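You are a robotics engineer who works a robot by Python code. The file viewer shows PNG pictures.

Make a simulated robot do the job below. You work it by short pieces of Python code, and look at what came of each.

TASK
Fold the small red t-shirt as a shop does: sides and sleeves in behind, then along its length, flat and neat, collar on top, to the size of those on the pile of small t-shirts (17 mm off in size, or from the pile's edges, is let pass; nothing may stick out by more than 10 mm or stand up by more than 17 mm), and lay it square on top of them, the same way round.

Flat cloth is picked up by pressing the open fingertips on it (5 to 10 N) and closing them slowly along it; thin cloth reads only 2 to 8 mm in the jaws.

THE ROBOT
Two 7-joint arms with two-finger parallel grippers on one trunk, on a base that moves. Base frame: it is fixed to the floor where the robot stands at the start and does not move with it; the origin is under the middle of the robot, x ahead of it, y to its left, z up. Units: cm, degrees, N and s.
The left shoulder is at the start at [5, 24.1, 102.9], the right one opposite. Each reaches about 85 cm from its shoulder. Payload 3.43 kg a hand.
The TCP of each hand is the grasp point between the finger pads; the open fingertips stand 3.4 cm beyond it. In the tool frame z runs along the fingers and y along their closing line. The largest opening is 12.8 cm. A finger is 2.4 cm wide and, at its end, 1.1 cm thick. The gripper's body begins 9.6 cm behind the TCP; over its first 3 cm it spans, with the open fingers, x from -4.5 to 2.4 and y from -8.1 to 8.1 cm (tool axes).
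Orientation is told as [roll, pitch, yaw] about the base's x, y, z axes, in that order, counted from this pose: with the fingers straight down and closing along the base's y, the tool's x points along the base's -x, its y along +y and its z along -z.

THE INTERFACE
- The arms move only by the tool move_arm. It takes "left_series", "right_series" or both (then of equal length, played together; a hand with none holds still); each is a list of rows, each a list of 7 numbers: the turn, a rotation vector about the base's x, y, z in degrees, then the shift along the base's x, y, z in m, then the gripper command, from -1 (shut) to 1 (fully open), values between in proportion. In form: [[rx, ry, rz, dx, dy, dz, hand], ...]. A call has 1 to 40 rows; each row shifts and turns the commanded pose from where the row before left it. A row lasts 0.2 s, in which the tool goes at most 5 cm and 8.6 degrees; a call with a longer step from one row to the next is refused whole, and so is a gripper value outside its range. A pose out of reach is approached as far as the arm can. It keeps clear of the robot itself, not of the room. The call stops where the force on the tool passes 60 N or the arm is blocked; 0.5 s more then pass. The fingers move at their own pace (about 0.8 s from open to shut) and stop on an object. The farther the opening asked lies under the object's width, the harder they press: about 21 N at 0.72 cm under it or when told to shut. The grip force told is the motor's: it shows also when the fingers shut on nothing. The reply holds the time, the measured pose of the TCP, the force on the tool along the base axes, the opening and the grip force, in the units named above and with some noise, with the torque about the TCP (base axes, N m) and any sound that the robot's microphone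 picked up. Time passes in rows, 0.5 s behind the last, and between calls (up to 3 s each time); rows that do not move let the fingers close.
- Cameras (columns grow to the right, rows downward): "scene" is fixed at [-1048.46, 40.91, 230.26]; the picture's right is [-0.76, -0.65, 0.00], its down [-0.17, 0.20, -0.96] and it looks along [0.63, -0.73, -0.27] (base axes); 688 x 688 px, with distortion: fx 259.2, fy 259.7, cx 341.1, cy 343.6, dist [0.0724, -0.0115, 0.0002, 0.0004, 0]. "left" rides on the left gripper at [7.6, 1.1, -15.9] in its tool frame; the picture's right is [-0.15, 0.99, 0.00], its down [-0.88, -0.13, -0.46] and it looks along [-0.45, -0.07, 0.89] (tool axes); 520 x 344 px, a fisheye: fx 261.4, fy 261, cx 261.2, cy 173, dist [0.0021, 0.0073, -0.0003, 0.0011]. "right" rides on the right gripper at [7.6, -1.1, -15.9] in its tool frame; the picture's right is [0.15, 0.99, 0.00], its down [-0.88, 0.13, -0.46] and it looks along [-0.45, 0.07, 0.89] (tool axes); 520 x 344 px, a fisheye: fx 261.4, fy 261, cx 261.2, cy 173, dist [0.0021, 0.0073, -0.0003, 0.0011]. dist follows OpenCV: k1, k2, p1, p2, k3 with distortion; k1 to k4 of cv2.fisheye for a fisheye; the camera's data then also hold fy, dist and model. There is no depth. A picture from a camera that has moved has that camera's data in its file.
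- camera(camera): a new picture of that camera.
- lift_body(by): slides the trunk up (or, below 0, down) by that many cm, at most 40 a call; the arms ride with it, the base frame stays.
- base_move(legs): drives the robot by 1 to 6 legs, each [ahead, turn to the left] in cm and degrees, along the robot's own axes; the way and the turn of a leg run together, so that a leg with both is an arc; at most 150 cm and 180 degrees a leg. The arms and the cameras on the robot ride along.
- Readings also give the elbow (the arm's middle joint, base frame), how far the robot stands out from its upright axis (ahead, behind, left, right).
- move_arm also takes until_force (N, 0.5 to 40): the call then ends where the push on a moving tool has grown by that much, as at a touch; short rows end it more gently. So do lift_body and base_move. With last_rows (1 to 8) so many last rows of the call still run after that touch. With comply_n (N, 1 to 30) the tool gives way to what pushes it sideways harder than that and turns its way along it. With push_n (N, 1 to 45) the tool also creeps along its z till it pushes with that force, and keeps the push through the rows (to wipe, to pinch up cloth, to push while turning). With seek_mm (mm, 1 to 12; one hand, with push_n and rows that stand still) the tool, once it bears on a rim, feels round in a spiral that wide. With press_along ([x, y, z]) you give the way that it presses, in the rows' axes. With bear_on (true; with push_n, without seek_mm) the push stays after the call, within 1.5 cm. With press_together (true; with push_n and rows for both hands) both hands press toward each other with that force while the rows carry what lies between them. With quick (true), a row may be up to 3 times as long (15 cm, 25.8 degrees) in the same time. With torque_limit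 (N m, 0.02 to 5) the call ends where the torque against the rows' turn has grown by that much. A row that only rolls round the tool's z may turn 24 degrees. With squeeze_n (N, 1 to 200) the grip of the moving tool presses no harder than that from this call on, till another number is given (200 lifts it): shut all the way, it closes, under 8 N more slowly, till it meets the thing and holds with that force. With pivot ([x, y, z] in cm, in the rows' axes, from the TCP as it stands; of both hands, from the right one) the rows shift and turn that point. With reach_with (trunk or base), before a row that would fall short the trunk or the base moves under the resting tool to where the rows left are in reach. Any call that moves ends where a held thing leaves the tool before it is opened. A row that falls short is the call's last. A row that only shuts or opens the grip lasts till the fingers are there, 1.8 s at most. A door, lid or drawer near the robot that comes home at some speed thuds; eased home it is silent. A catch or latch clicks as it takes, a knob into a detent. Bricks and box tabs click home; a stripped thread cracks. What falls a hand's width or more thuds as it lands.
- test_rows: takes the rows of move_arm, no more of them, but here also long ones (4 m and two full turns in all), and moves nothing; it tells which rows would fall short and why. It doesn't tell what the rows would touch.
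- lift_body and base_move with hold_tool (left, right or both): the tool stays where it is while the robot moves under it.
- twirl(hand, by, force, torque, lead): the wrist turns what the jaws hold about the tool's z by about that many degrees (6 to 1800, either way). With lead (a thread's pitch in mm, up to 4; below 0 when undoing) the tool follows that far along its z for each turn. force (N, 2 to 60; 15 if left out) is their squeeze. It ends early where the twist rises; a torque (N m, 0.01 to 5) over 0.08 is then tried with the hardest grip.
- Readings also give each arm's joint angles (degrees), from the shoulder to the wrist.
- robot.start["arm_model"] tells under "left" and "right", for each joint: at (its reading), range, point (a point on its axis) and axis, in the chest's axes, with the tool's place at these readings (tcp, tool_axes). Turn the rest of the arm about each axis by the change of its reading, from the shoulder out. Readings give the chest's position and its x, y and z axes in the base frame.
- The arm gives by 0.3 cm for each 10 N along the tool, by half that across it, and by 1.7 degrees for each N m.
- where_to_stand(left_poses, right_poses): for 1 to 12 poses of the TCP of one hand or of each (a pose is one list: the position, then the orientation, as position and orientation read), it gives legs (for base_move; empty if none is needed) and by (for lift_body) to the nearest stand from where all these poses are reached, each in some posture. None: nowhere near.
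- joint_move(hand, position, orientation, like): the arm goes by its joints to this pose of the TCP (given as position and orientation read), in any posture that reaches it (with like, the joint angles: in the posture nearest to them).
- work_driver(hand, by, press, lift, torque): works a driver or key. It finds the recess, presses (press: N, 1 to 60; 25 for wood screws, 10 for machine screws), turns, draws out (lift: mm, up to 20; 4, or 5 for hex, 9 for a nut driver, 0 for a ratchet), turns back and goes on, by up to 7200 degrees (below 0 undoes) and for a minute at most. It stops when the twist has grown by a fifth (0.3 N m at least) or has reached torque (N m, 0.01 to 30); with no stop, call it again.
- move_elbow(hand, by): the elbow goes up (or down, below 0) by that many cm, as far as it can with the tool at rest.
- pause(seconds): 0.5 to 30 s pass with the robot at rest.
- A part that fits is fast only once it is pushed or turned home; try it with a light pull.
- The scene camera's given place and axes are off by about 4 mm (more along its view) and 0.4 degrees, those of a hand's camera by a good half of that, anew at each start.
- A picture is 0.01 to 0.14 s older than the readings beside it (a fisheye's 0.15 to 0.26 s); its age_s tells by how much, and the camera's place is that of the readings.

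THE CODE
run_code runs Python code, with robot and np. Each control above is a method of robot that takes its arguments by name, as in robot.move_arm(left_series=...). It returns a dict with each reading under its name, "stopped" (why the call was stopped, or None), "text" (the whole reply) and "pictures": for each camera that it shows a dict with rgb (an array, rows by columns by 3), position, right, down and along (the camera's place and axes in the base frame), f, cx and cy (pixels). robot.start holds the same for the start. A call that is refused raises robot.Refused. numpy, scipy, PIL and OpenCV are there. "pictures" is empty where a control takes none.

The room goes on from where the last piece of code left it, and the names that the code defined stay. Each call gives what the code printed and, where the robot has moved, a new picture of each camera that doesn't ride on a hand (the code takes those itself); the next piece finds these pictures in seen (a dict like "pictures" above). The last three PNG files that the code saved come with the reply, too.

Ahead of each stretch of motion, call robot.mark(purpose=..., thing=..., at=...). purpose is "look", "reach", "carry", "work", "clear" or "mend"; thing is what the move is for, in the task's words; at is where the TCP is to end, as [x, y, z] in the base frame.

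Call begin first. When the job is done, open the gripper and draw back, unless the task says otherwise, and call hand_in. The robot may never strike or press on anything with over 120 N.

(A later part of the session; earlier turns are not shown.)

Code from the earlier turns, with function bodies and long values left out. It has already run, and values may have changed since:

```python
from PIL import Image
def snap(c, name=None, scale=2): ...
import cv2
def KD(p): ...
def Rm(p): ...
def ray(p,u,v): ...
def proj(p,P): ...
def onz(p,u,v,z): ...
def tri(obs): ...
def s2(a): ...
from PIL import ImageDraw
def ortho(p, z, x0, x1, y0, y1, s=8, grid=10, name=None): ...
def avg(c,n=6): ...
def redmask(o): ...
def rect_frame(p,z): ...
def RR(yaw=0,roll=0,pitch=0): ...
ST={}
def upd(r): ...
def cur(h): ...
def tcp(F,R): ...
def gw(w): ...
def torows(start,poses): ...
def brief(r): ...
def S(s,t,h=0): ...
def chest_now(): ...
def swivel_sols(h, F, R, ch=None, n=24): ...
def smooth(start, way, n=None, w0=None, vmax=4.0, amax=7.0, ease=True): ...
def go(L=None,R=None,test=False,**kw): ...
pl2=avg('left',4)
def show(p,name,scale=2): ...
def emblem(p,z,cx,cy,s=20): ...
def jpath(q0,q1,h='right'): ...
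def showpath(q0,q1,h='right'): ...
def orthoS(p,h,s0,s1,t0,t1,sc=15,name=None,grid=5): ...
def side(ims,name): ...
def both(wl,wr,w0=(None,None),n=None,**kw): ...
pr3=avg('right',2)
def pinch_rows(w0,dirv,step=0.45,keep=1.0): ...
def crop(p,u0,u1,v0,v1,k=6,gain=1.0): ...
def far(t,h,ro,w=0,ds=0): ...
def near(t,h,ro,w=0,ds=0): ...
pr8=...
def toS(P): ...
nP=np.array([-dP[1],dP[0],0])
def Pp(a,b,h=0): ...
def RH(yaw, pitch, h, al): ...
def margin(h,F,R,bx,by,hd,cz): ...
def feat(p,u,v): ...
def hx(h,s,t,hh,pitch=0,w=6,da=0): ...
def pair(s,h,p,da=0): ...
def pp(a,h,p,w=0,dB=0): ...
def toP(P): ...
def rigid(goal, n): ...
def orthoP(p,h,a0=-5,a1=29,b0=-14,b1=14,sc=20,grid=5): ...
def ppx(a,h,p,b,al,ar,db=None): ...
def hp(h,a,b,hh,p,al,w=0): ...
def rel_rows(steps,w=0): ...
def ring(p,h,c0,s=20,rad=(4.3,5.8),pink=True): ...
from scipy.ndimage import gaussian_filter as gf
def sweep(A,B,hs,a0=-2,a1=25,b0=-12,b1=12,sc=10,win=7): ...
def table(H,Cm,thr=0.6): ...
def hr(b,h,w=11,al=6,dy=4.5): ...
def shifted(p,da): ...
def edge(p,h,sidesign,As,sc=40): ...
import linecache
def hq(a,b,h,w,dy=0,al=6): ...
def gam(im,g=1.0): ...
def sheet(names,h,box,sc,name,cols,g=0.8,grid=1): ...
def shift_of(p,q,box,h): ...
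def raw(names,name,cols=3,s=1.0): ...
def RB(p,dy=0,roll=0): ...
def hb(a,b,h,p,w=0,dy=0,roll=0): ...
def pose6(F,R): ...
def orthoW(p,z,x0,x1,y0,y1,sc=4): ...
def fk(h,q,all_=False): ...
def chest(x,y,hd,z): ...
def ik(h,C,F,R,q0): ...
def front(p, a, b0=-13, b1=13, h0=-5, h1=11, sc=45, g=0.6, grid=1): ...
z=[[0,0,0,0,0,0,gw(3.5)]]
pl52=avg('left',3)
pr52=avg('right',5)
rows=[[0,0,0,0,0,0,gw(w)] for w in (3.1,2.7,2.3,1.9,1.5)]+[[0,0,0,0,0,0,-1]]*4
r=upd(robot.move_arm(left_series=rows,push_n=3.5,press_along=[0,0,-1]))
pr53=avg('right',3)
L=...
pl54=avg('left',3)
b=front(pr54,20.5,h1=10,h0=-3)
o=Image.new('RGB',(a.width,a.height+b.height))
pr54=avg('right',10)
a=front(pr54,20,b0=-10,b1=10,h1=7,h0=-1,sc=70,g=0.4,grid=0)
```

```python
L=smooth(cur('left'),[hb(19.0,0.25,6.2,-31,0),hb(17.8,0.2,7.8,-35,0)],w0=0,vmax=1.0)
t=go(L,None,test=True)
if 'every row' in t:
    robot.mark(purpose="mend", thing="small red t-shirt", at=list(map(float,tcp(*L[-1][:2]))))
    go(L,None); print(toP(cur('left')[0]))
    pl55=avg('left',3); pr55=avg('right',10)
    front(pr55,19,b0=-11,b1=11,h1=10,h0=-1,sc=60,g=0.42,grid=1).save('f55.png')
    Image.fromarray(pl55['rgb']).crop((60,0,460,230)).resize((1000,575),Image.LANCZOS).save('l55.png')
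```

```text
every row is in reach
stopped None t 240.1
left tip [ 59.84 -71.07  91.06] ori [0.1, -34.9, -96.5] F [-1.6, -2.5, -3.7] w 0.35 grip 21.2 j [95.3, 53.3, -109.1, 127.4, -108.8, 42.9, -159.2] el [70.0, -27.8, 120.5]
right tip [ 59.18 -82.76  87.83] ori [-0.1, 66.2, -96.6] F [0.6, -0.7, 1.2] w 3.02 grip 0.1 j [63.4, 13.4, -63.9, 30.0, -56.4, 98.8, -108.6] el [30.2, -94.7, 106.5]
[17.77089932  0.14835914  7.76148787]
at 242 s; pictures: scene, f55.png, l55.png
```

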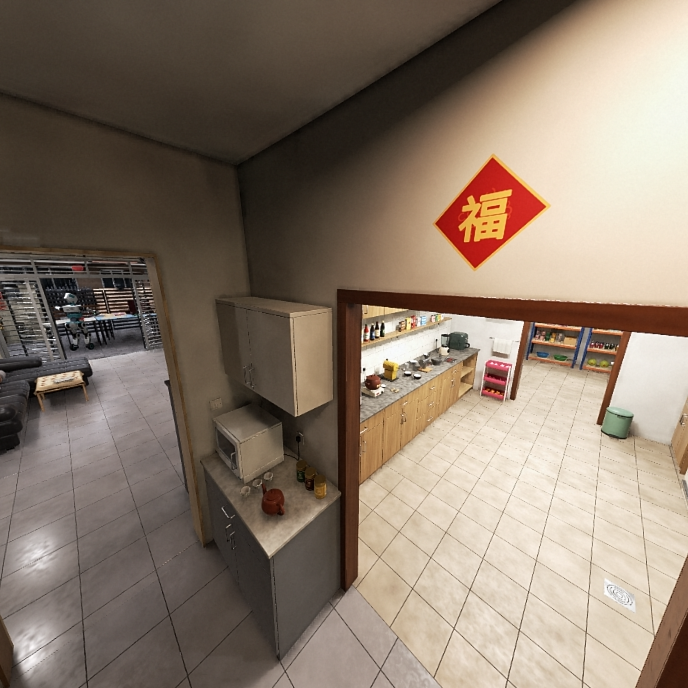

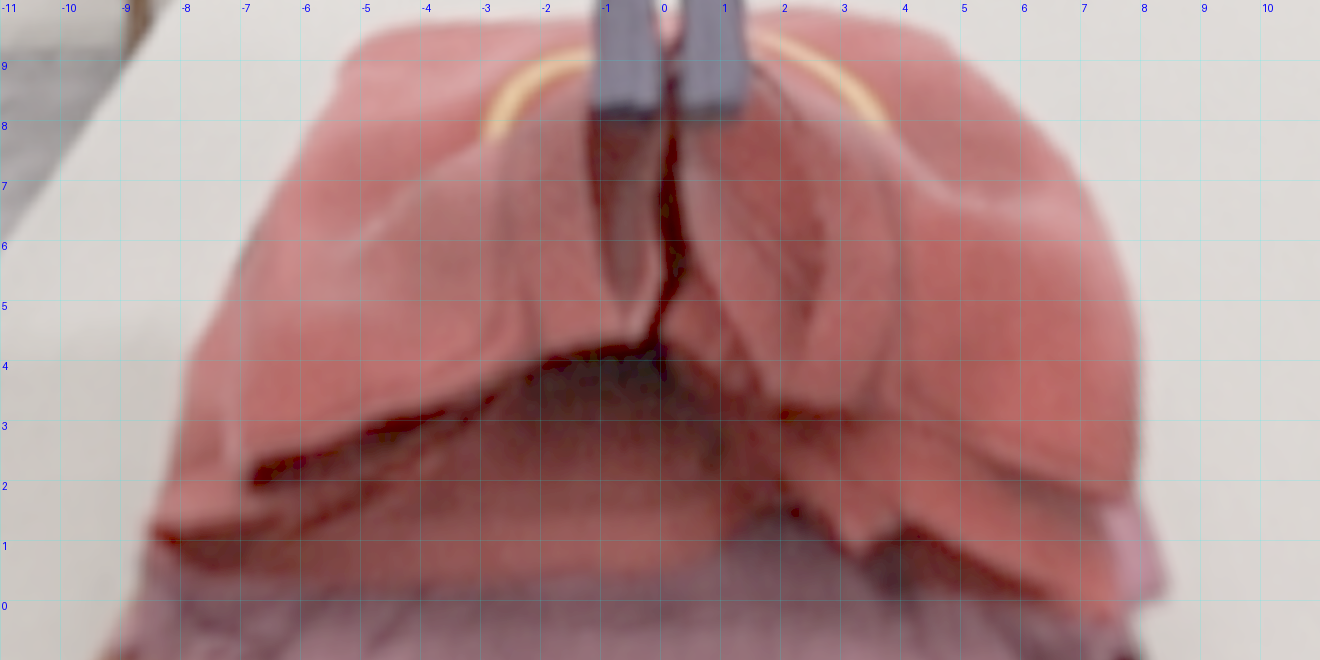

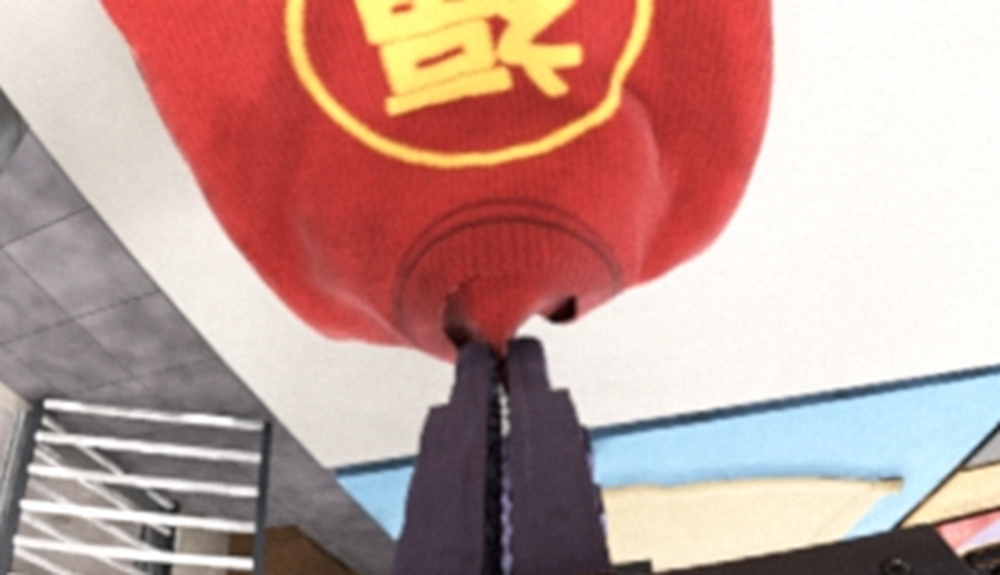

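```python
pr55=avg('right',30)
def enh(im,s=25,k=2.2):
    a=np.array(im).astype(float); g=np.log(a.mean(-1)+6); hp_=gf(g,2)-gf(g,s); out=np.clip(0.5+k*hp_,0,1)[...,None]*(a+4)/(a.mean(-1,keepdims=True)+4)
    return Image.fromarray((np.clip(out,0,1)*255).astype(np.uint8))
im=front(pr55,19,b0=-10,b1=10,h1=9.5,h0=-1.5,sc=70,g=1.0,grid=0); enh(im,30,1.6).save('f55e.png')
```

```text
at 242 s; pictures: f55e.png
```

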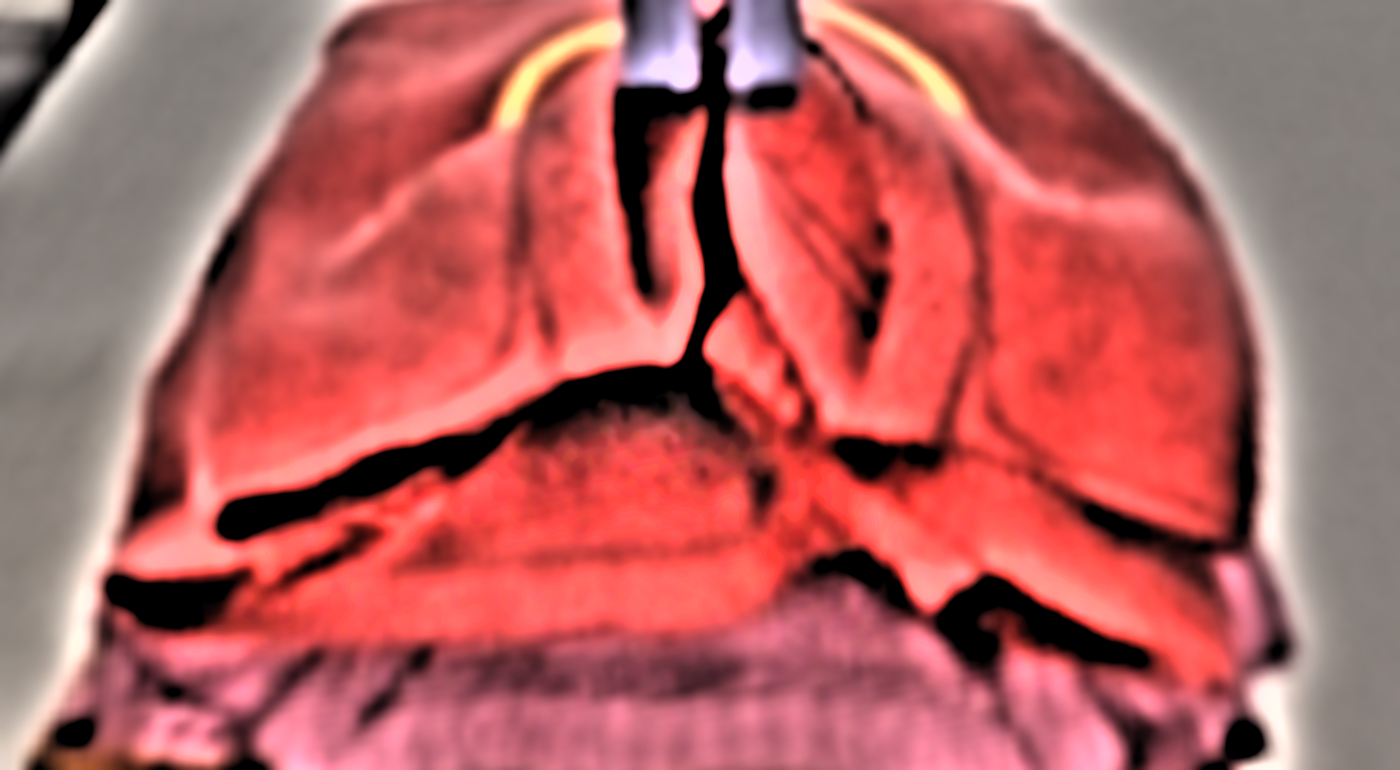

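```python
robot.mark(purpose="mend", thing="small red t-shirt", at=list(map(float,tcp(*hb(21.3,0.3,2.6,-25)[:2]))))
L=smooth(cur('left'),[hb(19.4,0.25,5.6,-30,0),hb(20.5,0.3,3.2,-26,0),hb(20.8,0.3,2.0,-25,0)],w0=0,vmax=1.3)
L+=[hb(20.8,0.3,2.0,-25,2.2)]*3+[hb(21.0,0.3,2.3,-25,2.2),hb(21.3,0.3,2.6,-25,2.2)]
t=go(L,None,test=True)
if 'every row' in t:
    go(L,None); print(toP(cur('left')[0]))
    pl56=avg('left',3); pr56=avg('right',16)
    front(pr56,20.5,b0=-11,b1=11,h1=7,h0=-2,sc=60,g=0.45,grid=1).save('f56.png')
    side([gam(orthoP(pl56,2,8,26,-12,12,sc=28,grid=1),0.9)],'o56')
```

```text
every row is in reach
stopped None t 244.8
left tip [ 59.58 -74.65  85.81] ori [-0.1, -24.8, -96.5] F [1.0, -0.3, -2.8] w 2.24 grip 0.1 j [93.2, 36.8, -110.9, 114.3, -105.3, 48.3, -157.2] el [70.8, -36.7, 120.0]
right tip [ 59.17 -82.78  87.82] ori [-0.1, 66.2, -96.6] F [1.0, -0.2, 0.8] w 3.02 grip 0.1 j [63.4, 13.6, -63.9, 30.5, -56.4, 98.7, -108.2] el [30.2, -94.7, 106.3]
[21.34941107  0.30142049  2.51356127]
at 246 s; pictures: scene, f56.png, o56.png
```

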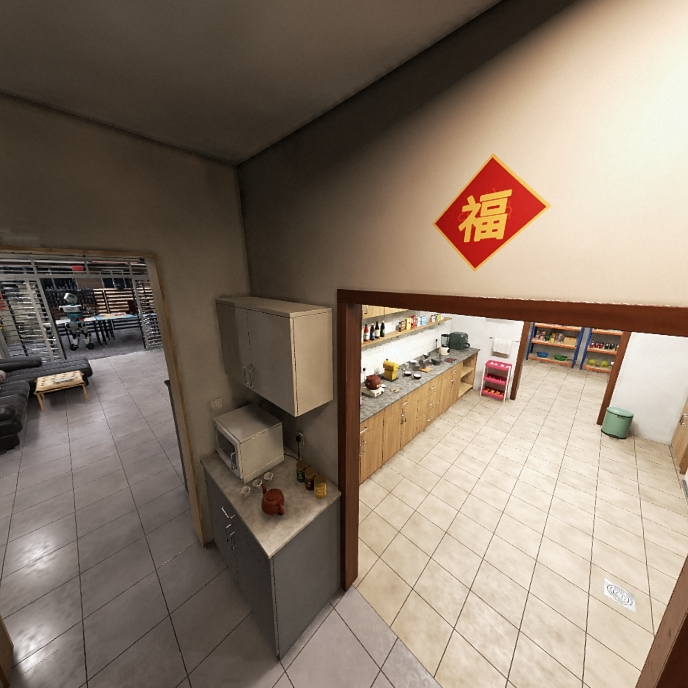

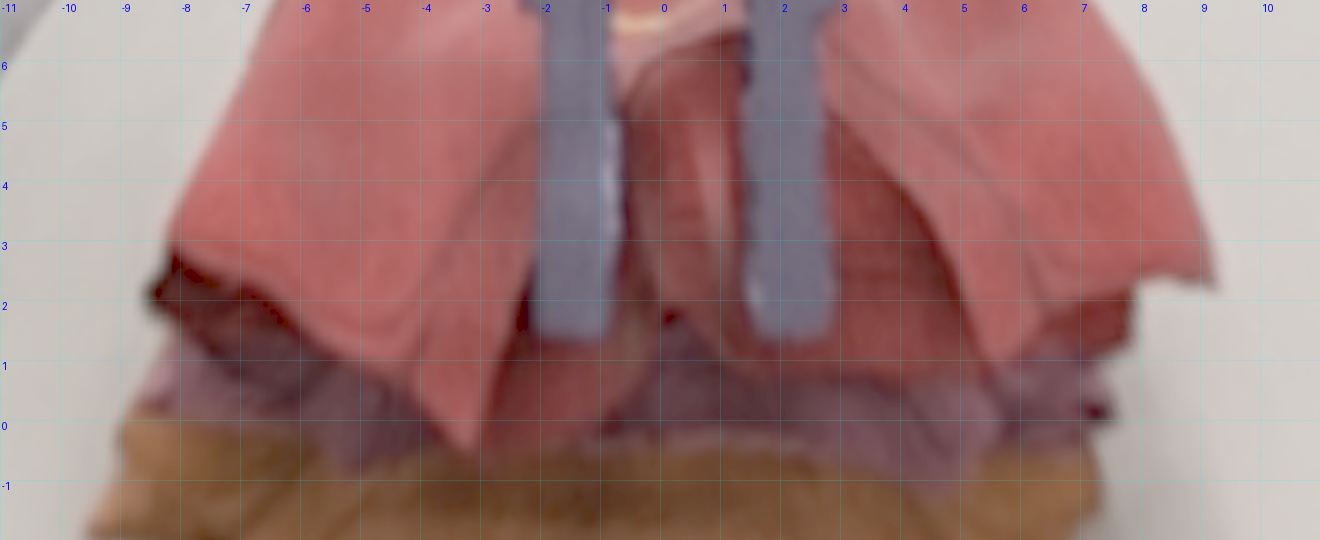

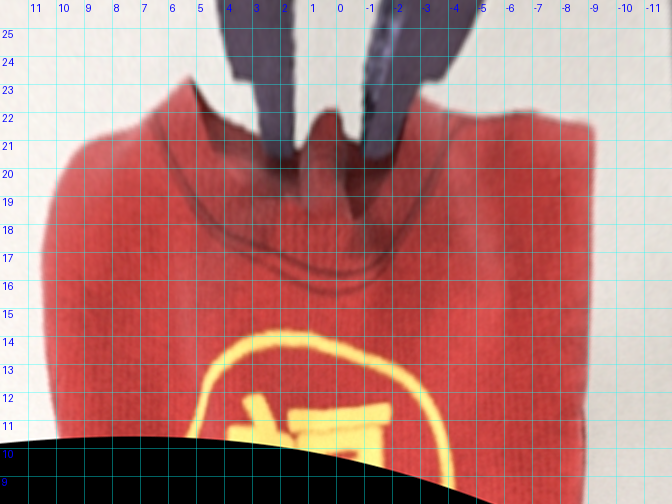

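```python
L=[hb(21.2,0.35,2.4,-25,1.8),hb(21.2,0.35,2.35,-25,1.3)]+[hb(21.2,0.35,2.35,-25,0)]*5
r=go(L,None)
if r['left_width']>0.03:
    L=smooth(cur('left'),[hb(20.8,0.3,3.8,-26,0),hb(19.3,0.25,6.8,-32,0),hb(17.8,0.2,8.6,-37,0)],w0=0,vmax=1.2)
    t=go(L,None,test=True)
    if 'every row' in t: go(L,None); print(toP(cur('left')[0]))
pl57=avg('left',3); pr57=avg('right',24)
im=front(pr57,19,b0=-11,b1=11,h1=10,h0=-1,sc=60,g=0.42,grid=1); im.save('f57.png')
enh(front(pr57,19,b0=-11,b1=11,h1=10,h0=-1,sc=60,g=1.0,grid=0),30,1.2).save('f57e.png')
```

```text
stopped None t 252.2
left tip [ 59.67 -74.44  85.73] ori [0.3, -25.1, -96.7] F [0.2, -1.3, -2.3] w 0.41 grip 2.6 j [93.1, 37.4, -111.1, 114.9, -106.5, 48.0, -156.7] el [70.9, -36.4, 119.9]
right tip [ 59.17 -82.78  87.82] ori [-0.1, 66.2, -96.6] F [1.0, -0.2, 0.9] w 3.02 grip 0.1 j [63.4, 13.6, -63.9, 30.5, -56.4, 98.7, -108.2] el [30.2, -94.7, 106.3]
every row is in reach
stopped None t 254.5
left tip [ 59.91 -71.11  91.91] ori [-0.1, -36.8, -96.4] F [-1.2, -3.8, -3.7] w 0.41 grip 2.7 j [95.5, 55.1, -108.4, 128.2, -108.1, 41.7, -160.2] el [69.8, -26.91, 120.4]
right tip [ 59.17 -82.77  87.82] ori [-0.1, 66.2, -96.6] F [0.9, -0.2, 0.7] w 3.02 grip 0.0 j [63.4, 13.6, -63.9, 30.5, -56.4, 98.7, -108.3] el [30.2, -94.7, 106.3]
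[17.80242382  0.22380689  8.60751749]
at 255 s; pictures: scene, f57.png, f57e.png
```

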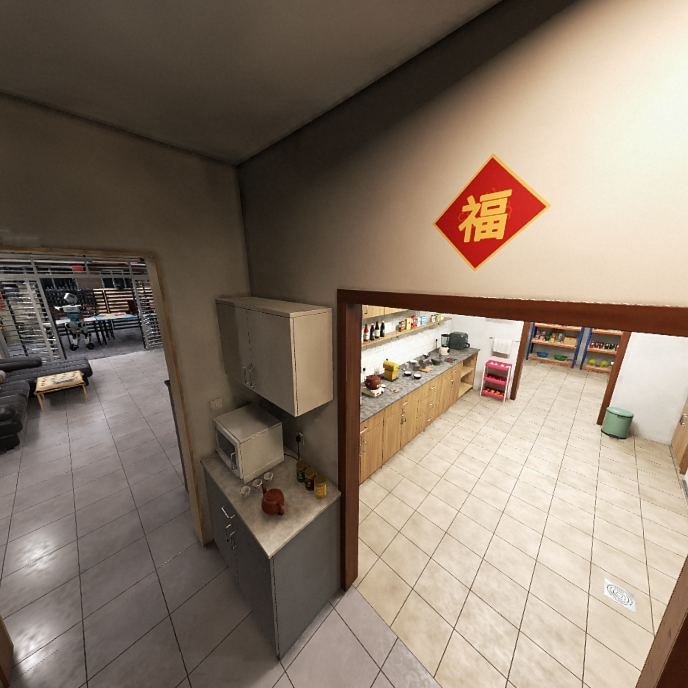

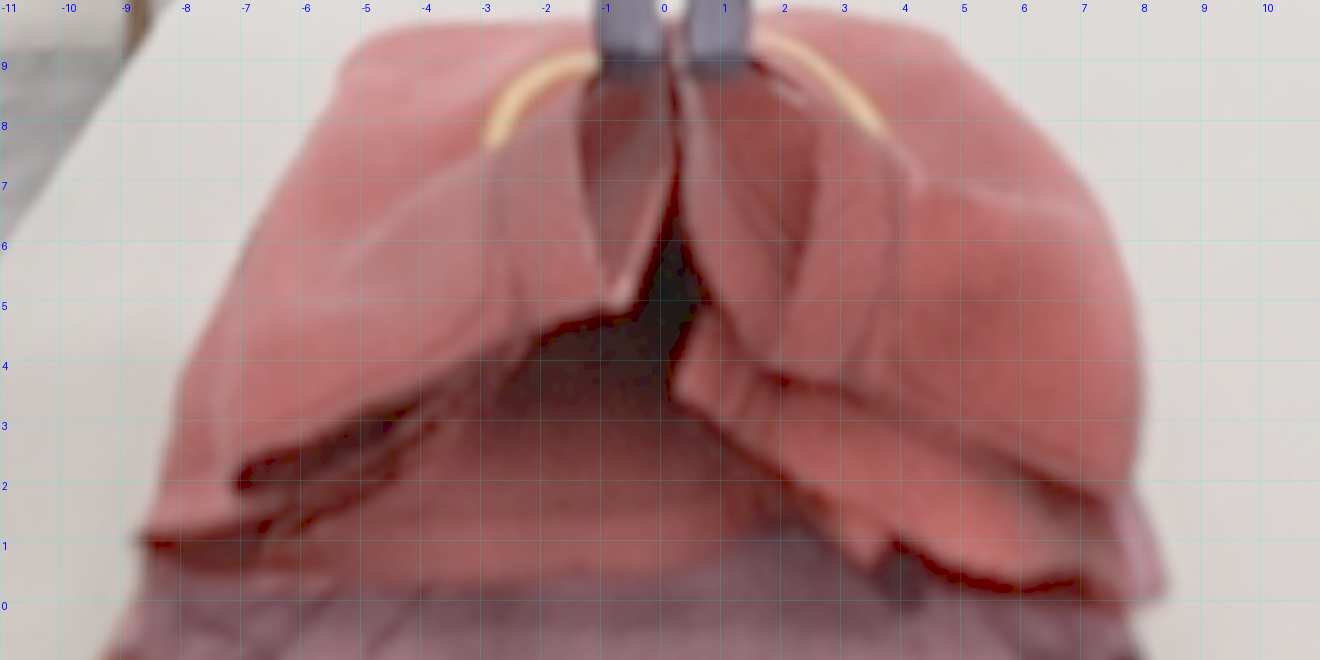

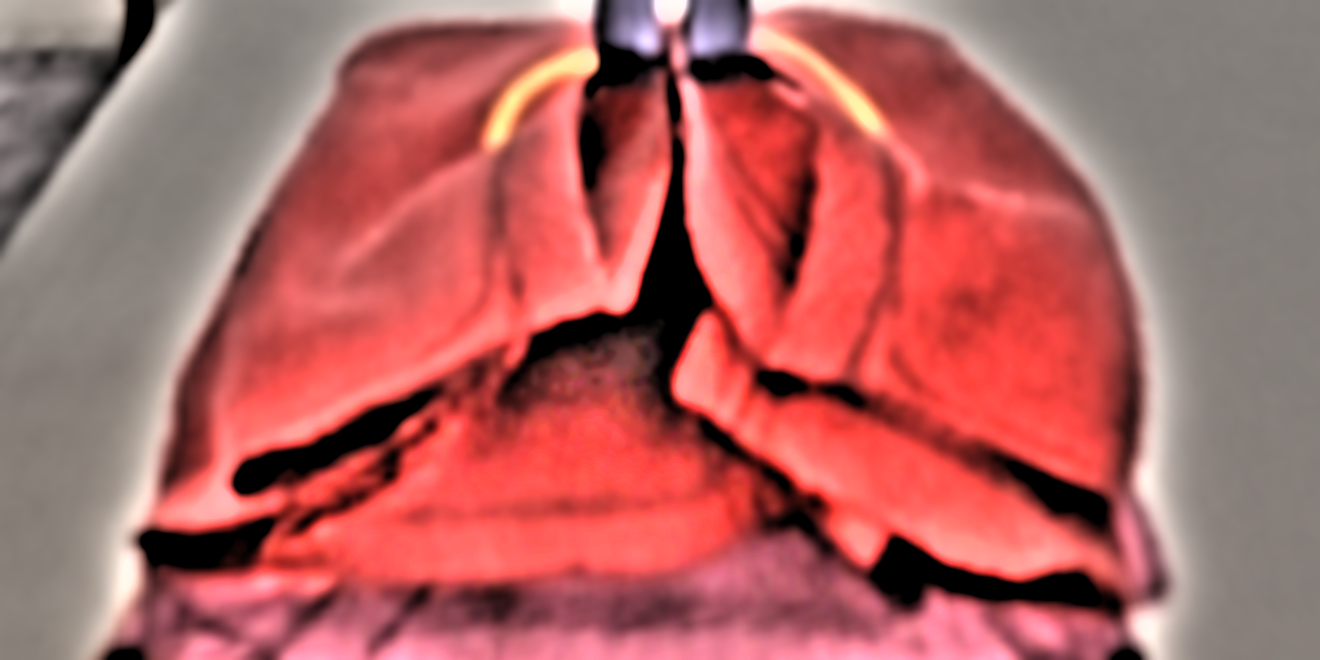

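```python
Rw=smooth(cur('right'),[hb(26.5,-1.8,3.6,70,0.0),hb(23.8,-3.0,2.9,73,0.0)],w0=3,vmax=1.5)
t=go(None,Rw,test=True)
if 'every row' in t:
    robot.mark(purpose="mend", thing="small red t-shirt", at=list(map(float,tcp(*Rw[-1][:2]))))
    go(None,Rw); print(toP(cur('right')[0]))
    pr58=avg('right',24); print(toP(pr58['position']))
    front(pr58,19,b0=-11,b1=11,h1=10,h0=-1,sc=60,g=0.42,grid=1).save('f58.png')
    enh(front(pr58,19,b0=-11,b1=11,h1=10,h0=-1,sc=60,g=1.0,grid=0),30,1.0).save('f58e.png')
```

```text
every row is in reach
stopped None t 256.7
left tip [ 59.91 -71.12  91.86] ori [-0.2, -36.7, -96.3] F [-1.6, -3.6, -3.9] w 0.41 grip 2.3 j [95.5, 55.0, -108.5, 128.2, -108.0, 41.8, -160.2] el [69.8, -27.0, 120.4]
right tip [ 55.99 -76.76  86.18] ori [-0.3, 72.8, -96.8] F [1.8, -0.7, -0.3] w 0.0 grip 16.7 j [51.9, 20.8, -61.7, 52.1, -53.0, 90.0, -102.8] el [24.8, -95.5, 101.7]
[23.85940058 -3.03163956  2.88460641]
[39.99903864 -4.16877778 15.97      ]
at 257 s; pictures: scene, f58.png, f58e.png
```

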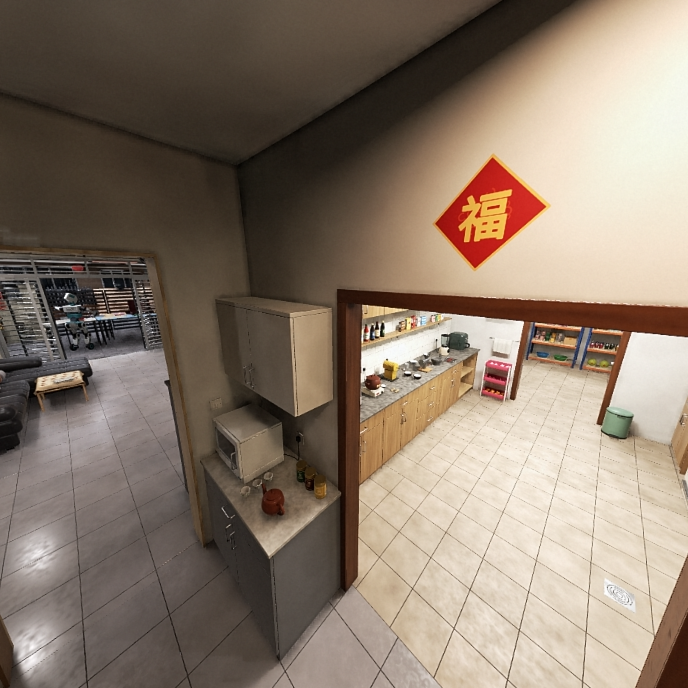

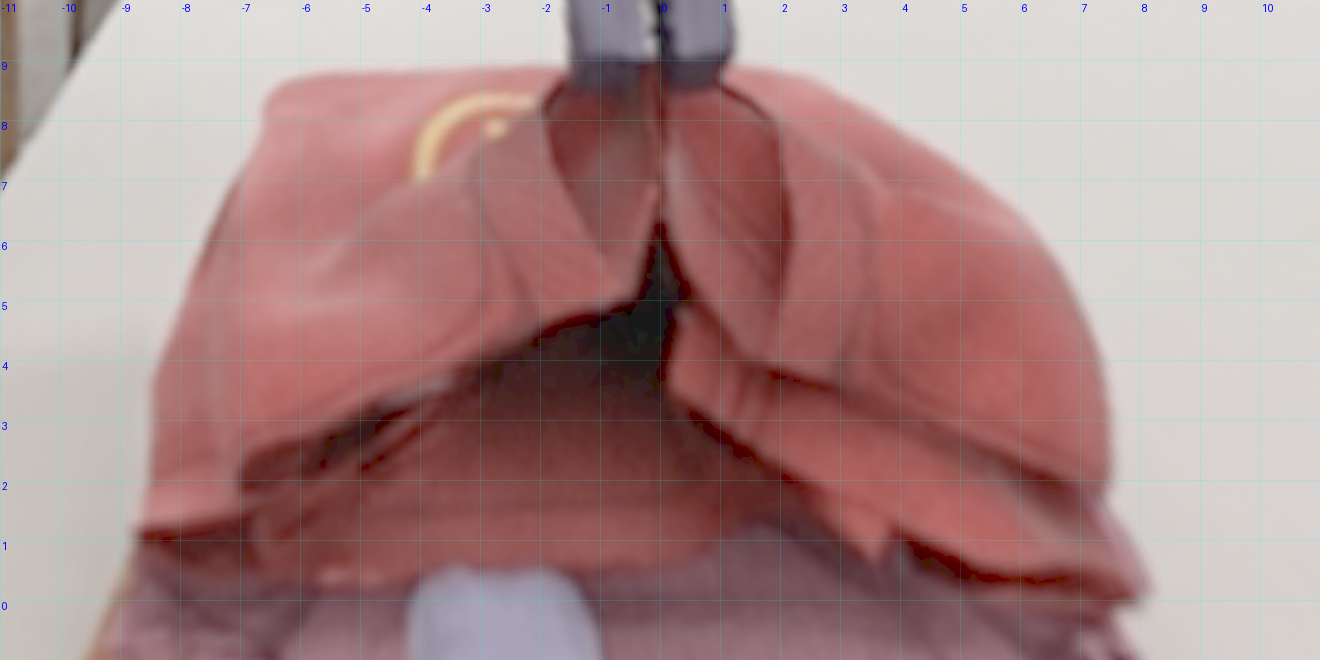

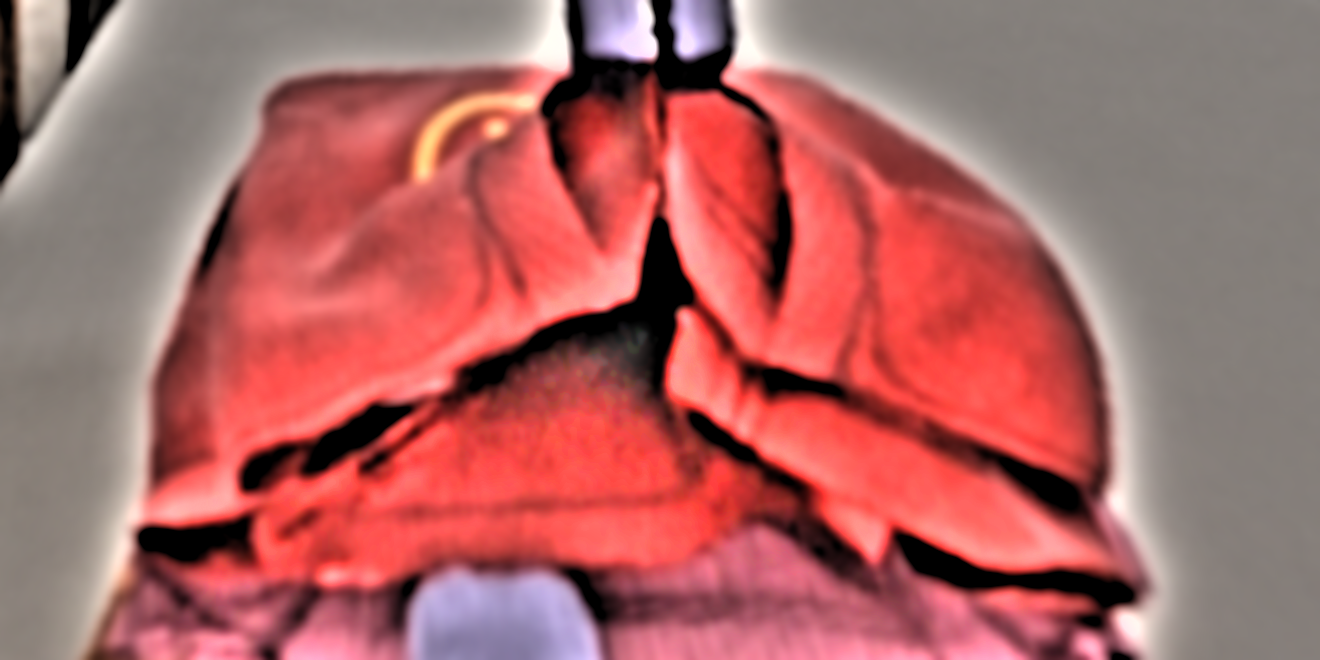

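```python
def avgf(c,n):
    ps=[snap(c) for _ in range(n)]; p=dict(ps[-1]); p['rgb']=np.mean([q['rgb'].astype(np.float32) for q in ps],0).astype(np.float32)
    for k in ('position','right','down','along'): p[k]=np.mean([q[k] for q in ps],0)
    return p
def frontf(p,a,b0=-8,b1=8,h0=0,h1=7,sc=85):
    Bs=b0+(np.arange(int((b1-b0)*sc))+.5)/sc; Hs=h1-(np.arange(int((h1-h0)*sc))+.5)/sc
    HH,BB=np.meshgrid(Hs,Bs,indexing='ij'); P=Pp(a,0,0)+BB[...,None]*nP+HH[...,None]*np.array([0,0,1.])
    uv=proj(p,P).astype(np.float32); x=cv2.remap(p['rgb'],uv[...,0],uv[...,1],cv2.INTER_CUBIC).astype(float)
    return x
pf=avgf('right',40)
x=frontf(pf,19); lum=x@[0.3,0.59,0.11]
g=np.log(np.clip(lum,0,None)+1.5); print(np.percentile(lum,[0.5,5,25,50]))
A_=np.clip((g-np.log(2))/(np.log(90)-np.log(2)),0,1); B_=np.clip(0.5+2.2*(gf(g,3)-gf(g,22)),0,1)
Image.fromarray((np.vstack([A_,B_])*255).astype(np.uint8)).save('dark.png'); print(ST['clock'])
```

```text
[ 1.22519951  5.64559326 20.21422956 38.40966589]
256.7
at 257 s; pictures: dark.png
```

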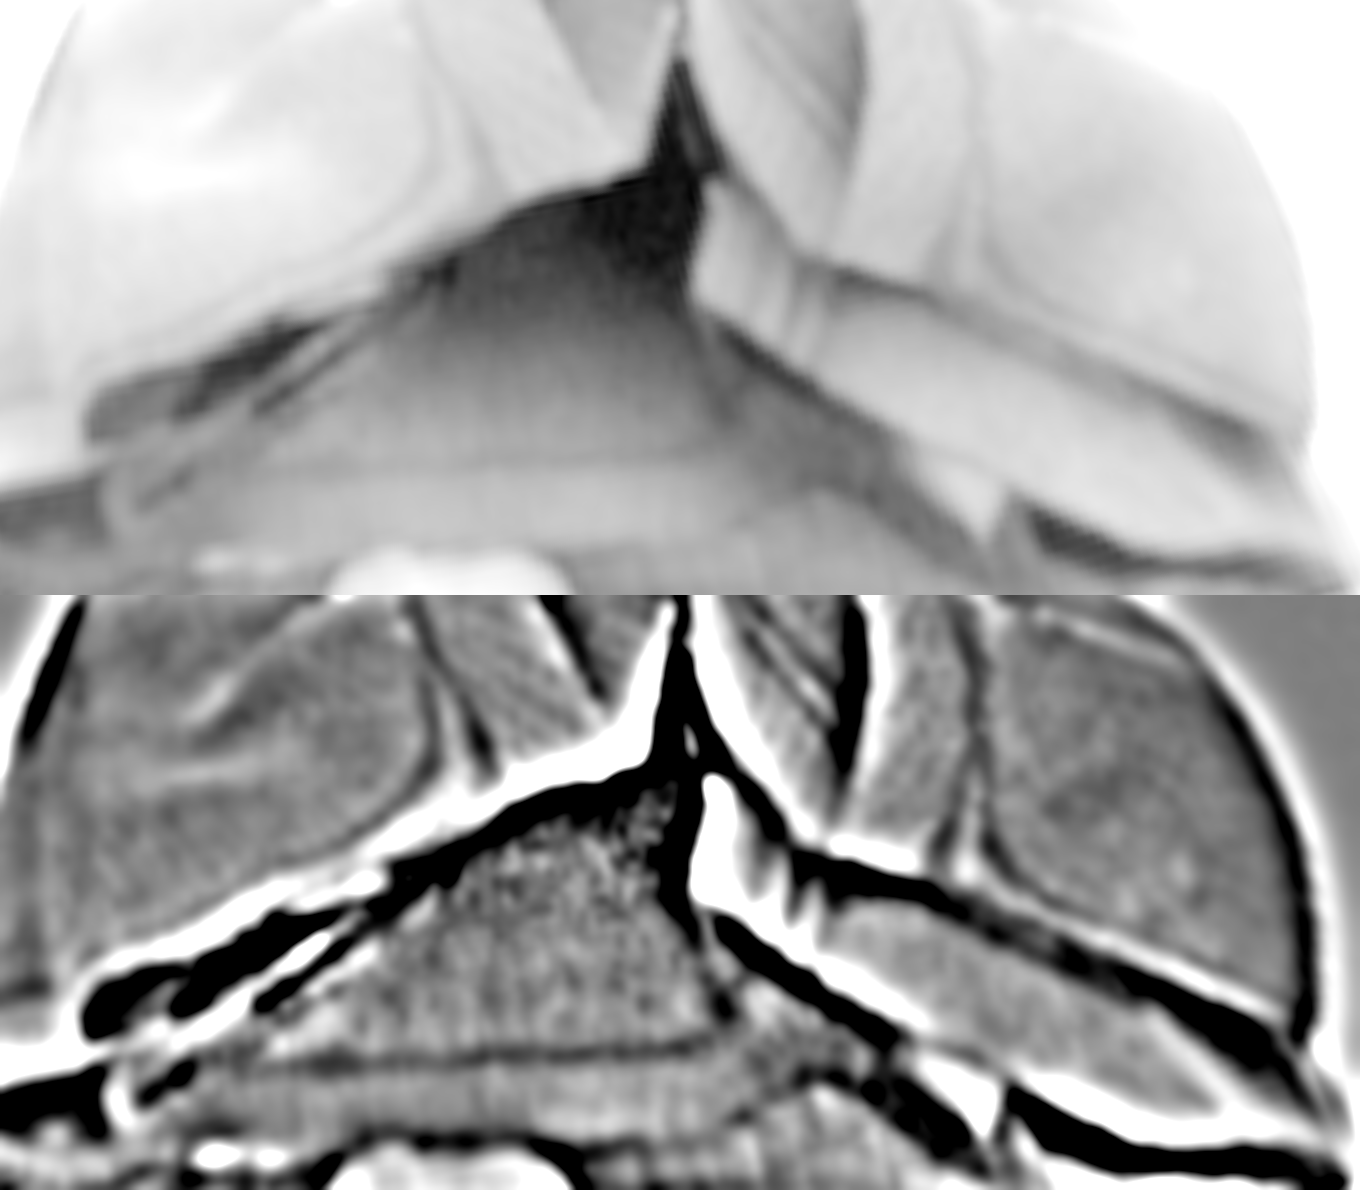

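```python
def en(p,box,s):
    a=np.array(Image.fromarray(p['rgb']).crop(box).resize(((box[2]-box[0])*s,(box[3]-box[1])*s),Image.BICUBIC)).astype(float)@[0.3,0.59,0.11]; g=np.log(a+3)
    return Image.fromarray((np.clip(0.5+4*(gf(g,1.5)-gf(g,14)),0,1)*255).astype(np.uint8)).convert('RGB')
o=Image.new('RGB',(1560,1200))
o.paste(en(pl2,(0,0,520,190),3),(0,0)); o.paste(en(pr8,(40,0,520,200),3),(0,580))
o.save('seams.png')
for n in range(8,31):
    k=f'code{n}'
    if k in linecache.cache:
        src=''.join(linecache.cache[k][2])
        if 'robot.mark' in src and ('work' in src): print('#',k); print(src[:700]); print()
raw([k for k in ('pl5','pr5','pl6','pr6','pl10','pr10','pl11','pr11','pl12') if k in globals()],'h4')
```

```text
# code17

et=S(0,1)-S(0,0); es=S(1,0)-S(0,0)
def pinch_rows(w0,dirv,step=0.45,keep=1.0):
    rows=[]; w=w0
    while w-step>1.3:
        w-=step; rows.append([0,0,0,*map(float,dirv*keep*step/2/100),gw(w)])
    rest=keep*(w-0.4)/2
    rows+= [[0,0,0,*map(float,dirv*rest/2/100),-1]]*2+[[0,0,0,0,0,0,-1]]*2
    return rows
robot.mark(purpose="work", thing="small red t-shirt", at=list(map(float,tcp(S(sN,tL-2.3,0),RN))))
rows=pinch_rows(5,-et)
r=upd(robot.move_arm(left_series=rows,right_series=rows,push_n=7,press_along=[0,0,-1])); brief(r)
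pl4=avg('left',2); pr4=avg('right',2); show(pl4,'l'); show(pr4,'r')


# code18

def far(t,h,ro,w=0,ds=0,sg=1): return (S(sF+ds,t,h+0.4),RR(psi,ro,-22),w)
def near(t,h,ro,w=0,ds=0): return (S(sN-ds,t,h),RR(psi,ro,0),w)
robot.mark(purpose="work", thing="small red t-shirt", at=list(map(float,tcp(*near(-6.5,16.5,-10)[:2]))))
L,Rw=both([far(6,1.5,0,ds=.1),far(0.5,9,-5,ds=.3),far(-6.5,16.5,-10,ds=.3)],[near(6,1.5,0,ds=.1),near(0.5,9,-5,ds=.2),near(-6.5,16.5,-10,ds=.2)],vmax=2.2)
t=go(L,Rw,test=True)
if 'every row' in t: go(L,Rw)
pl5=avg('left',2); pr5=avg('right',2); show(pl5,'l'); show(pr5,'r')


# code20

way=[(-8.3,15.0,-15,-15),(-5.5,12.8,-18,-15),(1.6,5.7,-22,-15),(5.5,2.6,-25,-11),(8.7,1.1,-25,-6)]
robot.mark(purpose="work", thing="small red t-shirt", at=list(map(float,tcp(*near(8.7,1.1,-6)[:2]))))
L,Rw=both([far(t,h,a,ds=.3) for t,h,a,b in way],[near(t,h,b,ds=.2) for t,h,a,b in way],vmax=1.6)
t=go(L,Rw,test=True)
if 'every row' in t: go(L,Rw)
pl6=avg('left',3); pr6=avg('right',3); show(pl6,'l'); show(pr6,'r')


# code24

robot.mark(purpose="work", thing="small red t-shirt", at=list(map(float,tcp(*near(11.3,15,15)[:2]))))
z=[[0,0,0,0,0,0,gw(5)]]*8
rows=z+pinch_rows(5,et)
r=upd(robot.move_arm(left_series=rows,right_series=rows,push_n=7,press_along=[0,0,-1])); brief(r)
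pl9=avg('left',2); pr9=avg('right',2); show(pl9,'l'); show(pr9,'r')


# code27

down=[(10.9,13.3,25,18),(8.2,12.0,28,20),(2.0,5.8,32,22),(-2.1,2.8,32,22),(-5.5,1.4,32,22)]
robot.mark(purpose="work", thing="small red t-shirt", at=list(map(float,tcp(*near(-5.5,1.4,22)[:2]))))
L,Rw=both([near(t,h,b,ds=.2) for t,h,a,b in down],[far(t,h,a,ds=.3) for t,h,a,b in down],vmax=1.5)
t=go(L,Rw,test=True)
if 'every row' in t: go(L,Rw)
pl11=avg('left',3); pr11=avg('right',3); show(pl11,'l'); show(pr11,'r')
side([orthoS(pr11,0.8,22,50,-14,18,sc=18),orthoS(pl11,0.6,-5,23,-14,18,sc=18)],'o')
at 257 s; pictures: seams.png, h4.png
```

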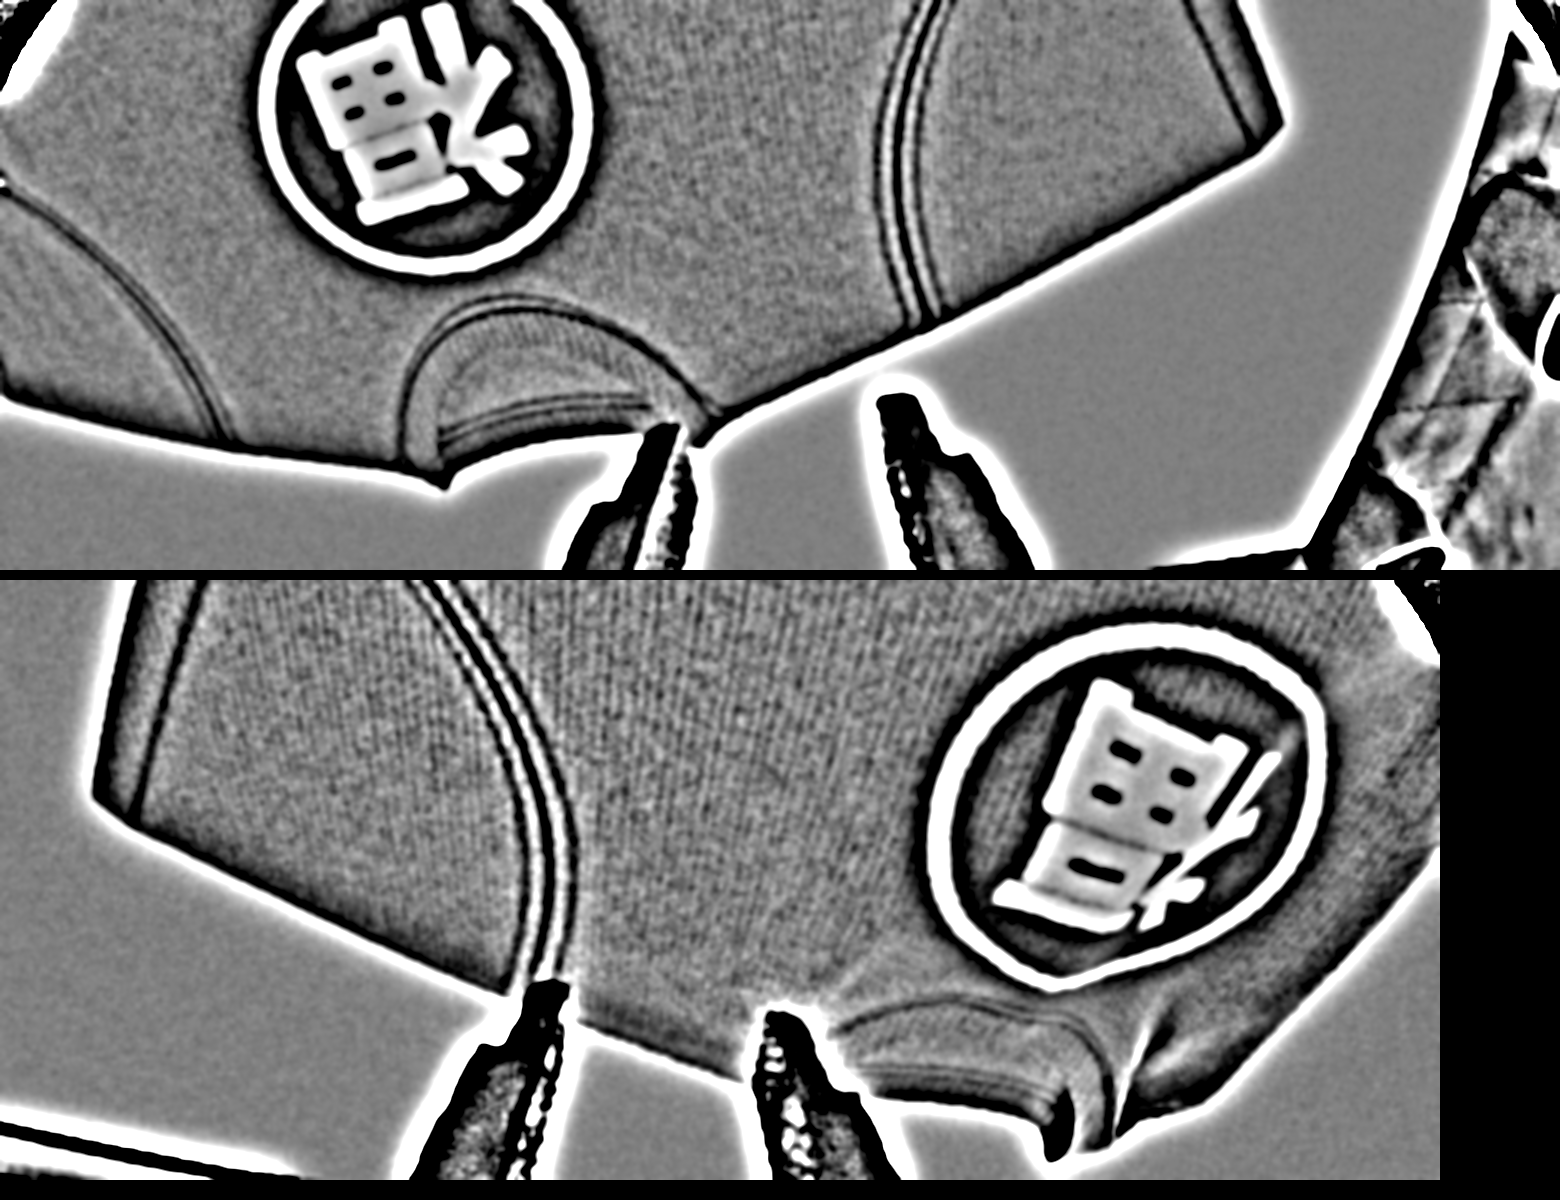

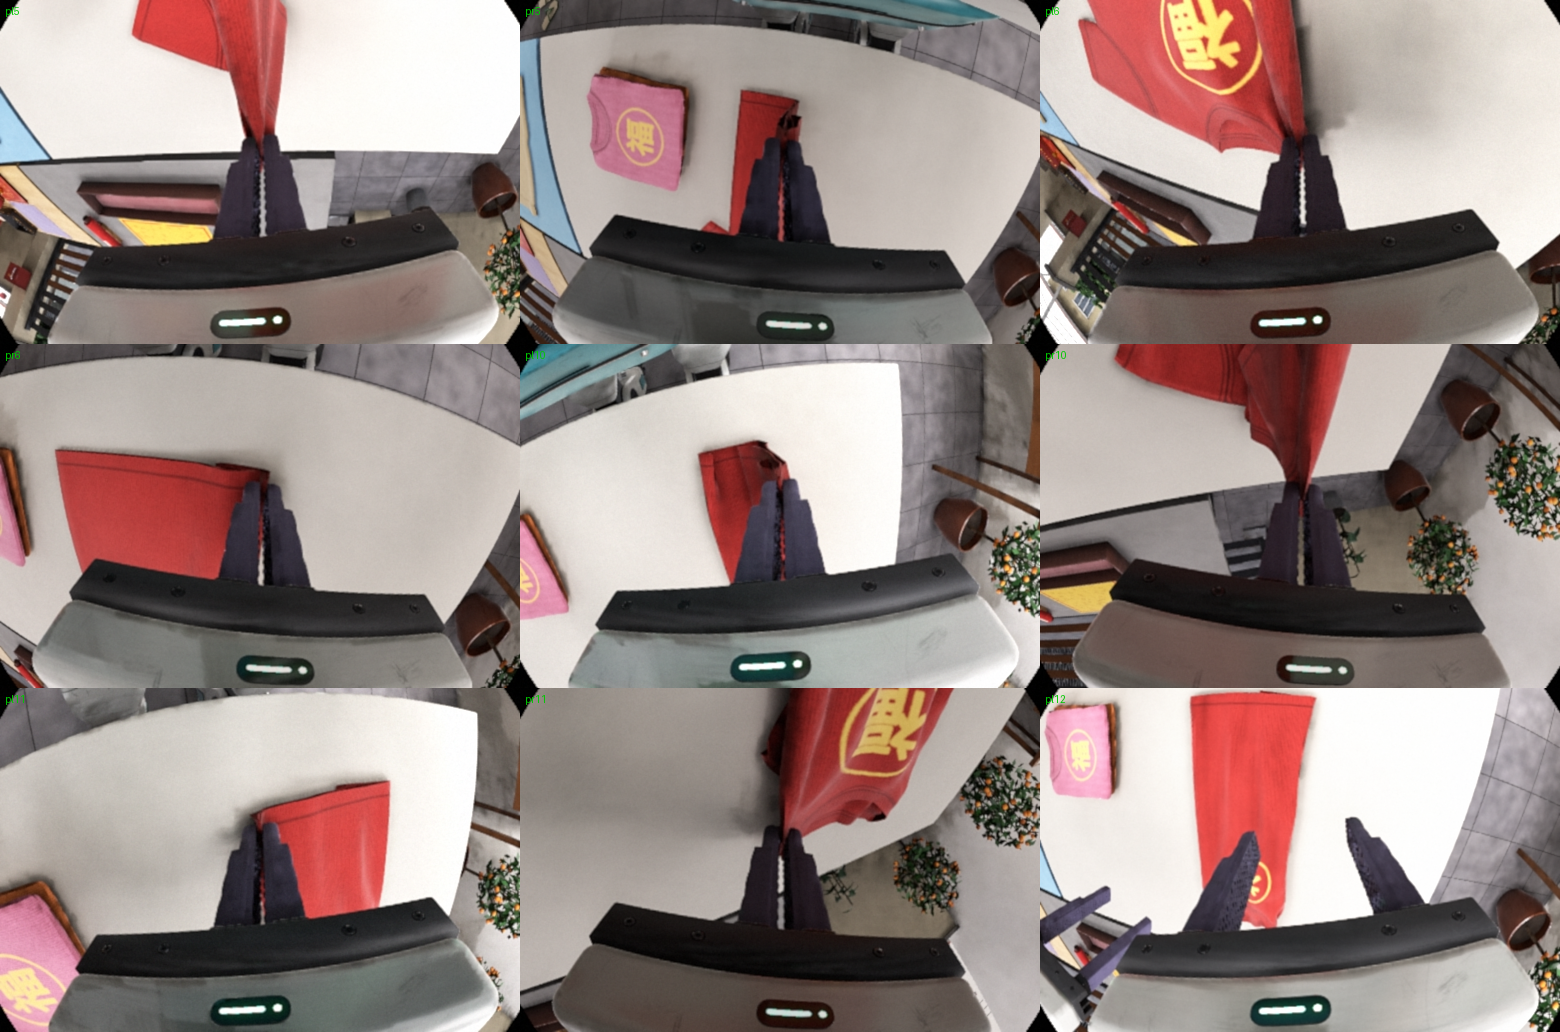

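```python
def enP(p,h,box,sc,k=4,s=14):
    a=np.array(orthoP(p,h,*box,sc=sc,grid=0)).astype(float)@[0.3,0.59,0.11]; g=np.log(a+3)
    im=Image.fromarray((np.clip(0.5+k*(gf(g,1.5)-gf(g,s)),0,1)*255).astype(np.uint8)).convert('RGB'); d=ImageDraw.Draw(im,'RGBA'); a0,a1,b0,b1=box
    for x in np.arange(np.ceil(a0),a1): d.line([(0,(a1-x)*sc),(8,(a1-x)*sc)],fill=(255,0,0,255)); d.text((10,(a1-x)*sc-5),f'{x:g}',fill=(255,0,0,255))
    for y in np.arange(np.ceil(b0),b1): d.line([((b1-y)*sc,0),((b1-y)*sc,8)],fill=(255,0,0,255)); d.text(((b1-y)*sc-4,10),f'{y:g}',fill=(255,0,0,255))
    return im
i1=enP(pr3,-2.9,(-42,-26,-16,-4),36); i2=enP(pl2,-2.9,(-53,-37,10,28),36)
q=dict(pf); q['rgb']=pf['rgb'].round().astype(np.uint8); i3=enP(q,1.0,(10,23,-10,10),50,k=2.5,s=18)
o=Image.new('RGB',(1100,i1.height+i3.height)); o.paste(i1,(0,0)); o.paste(i2,(i1.width,0)); o.paste(i3,(0,i1.height)); o.save('st2.png')
```

```text
at 257 s; pictures: st2.png
```

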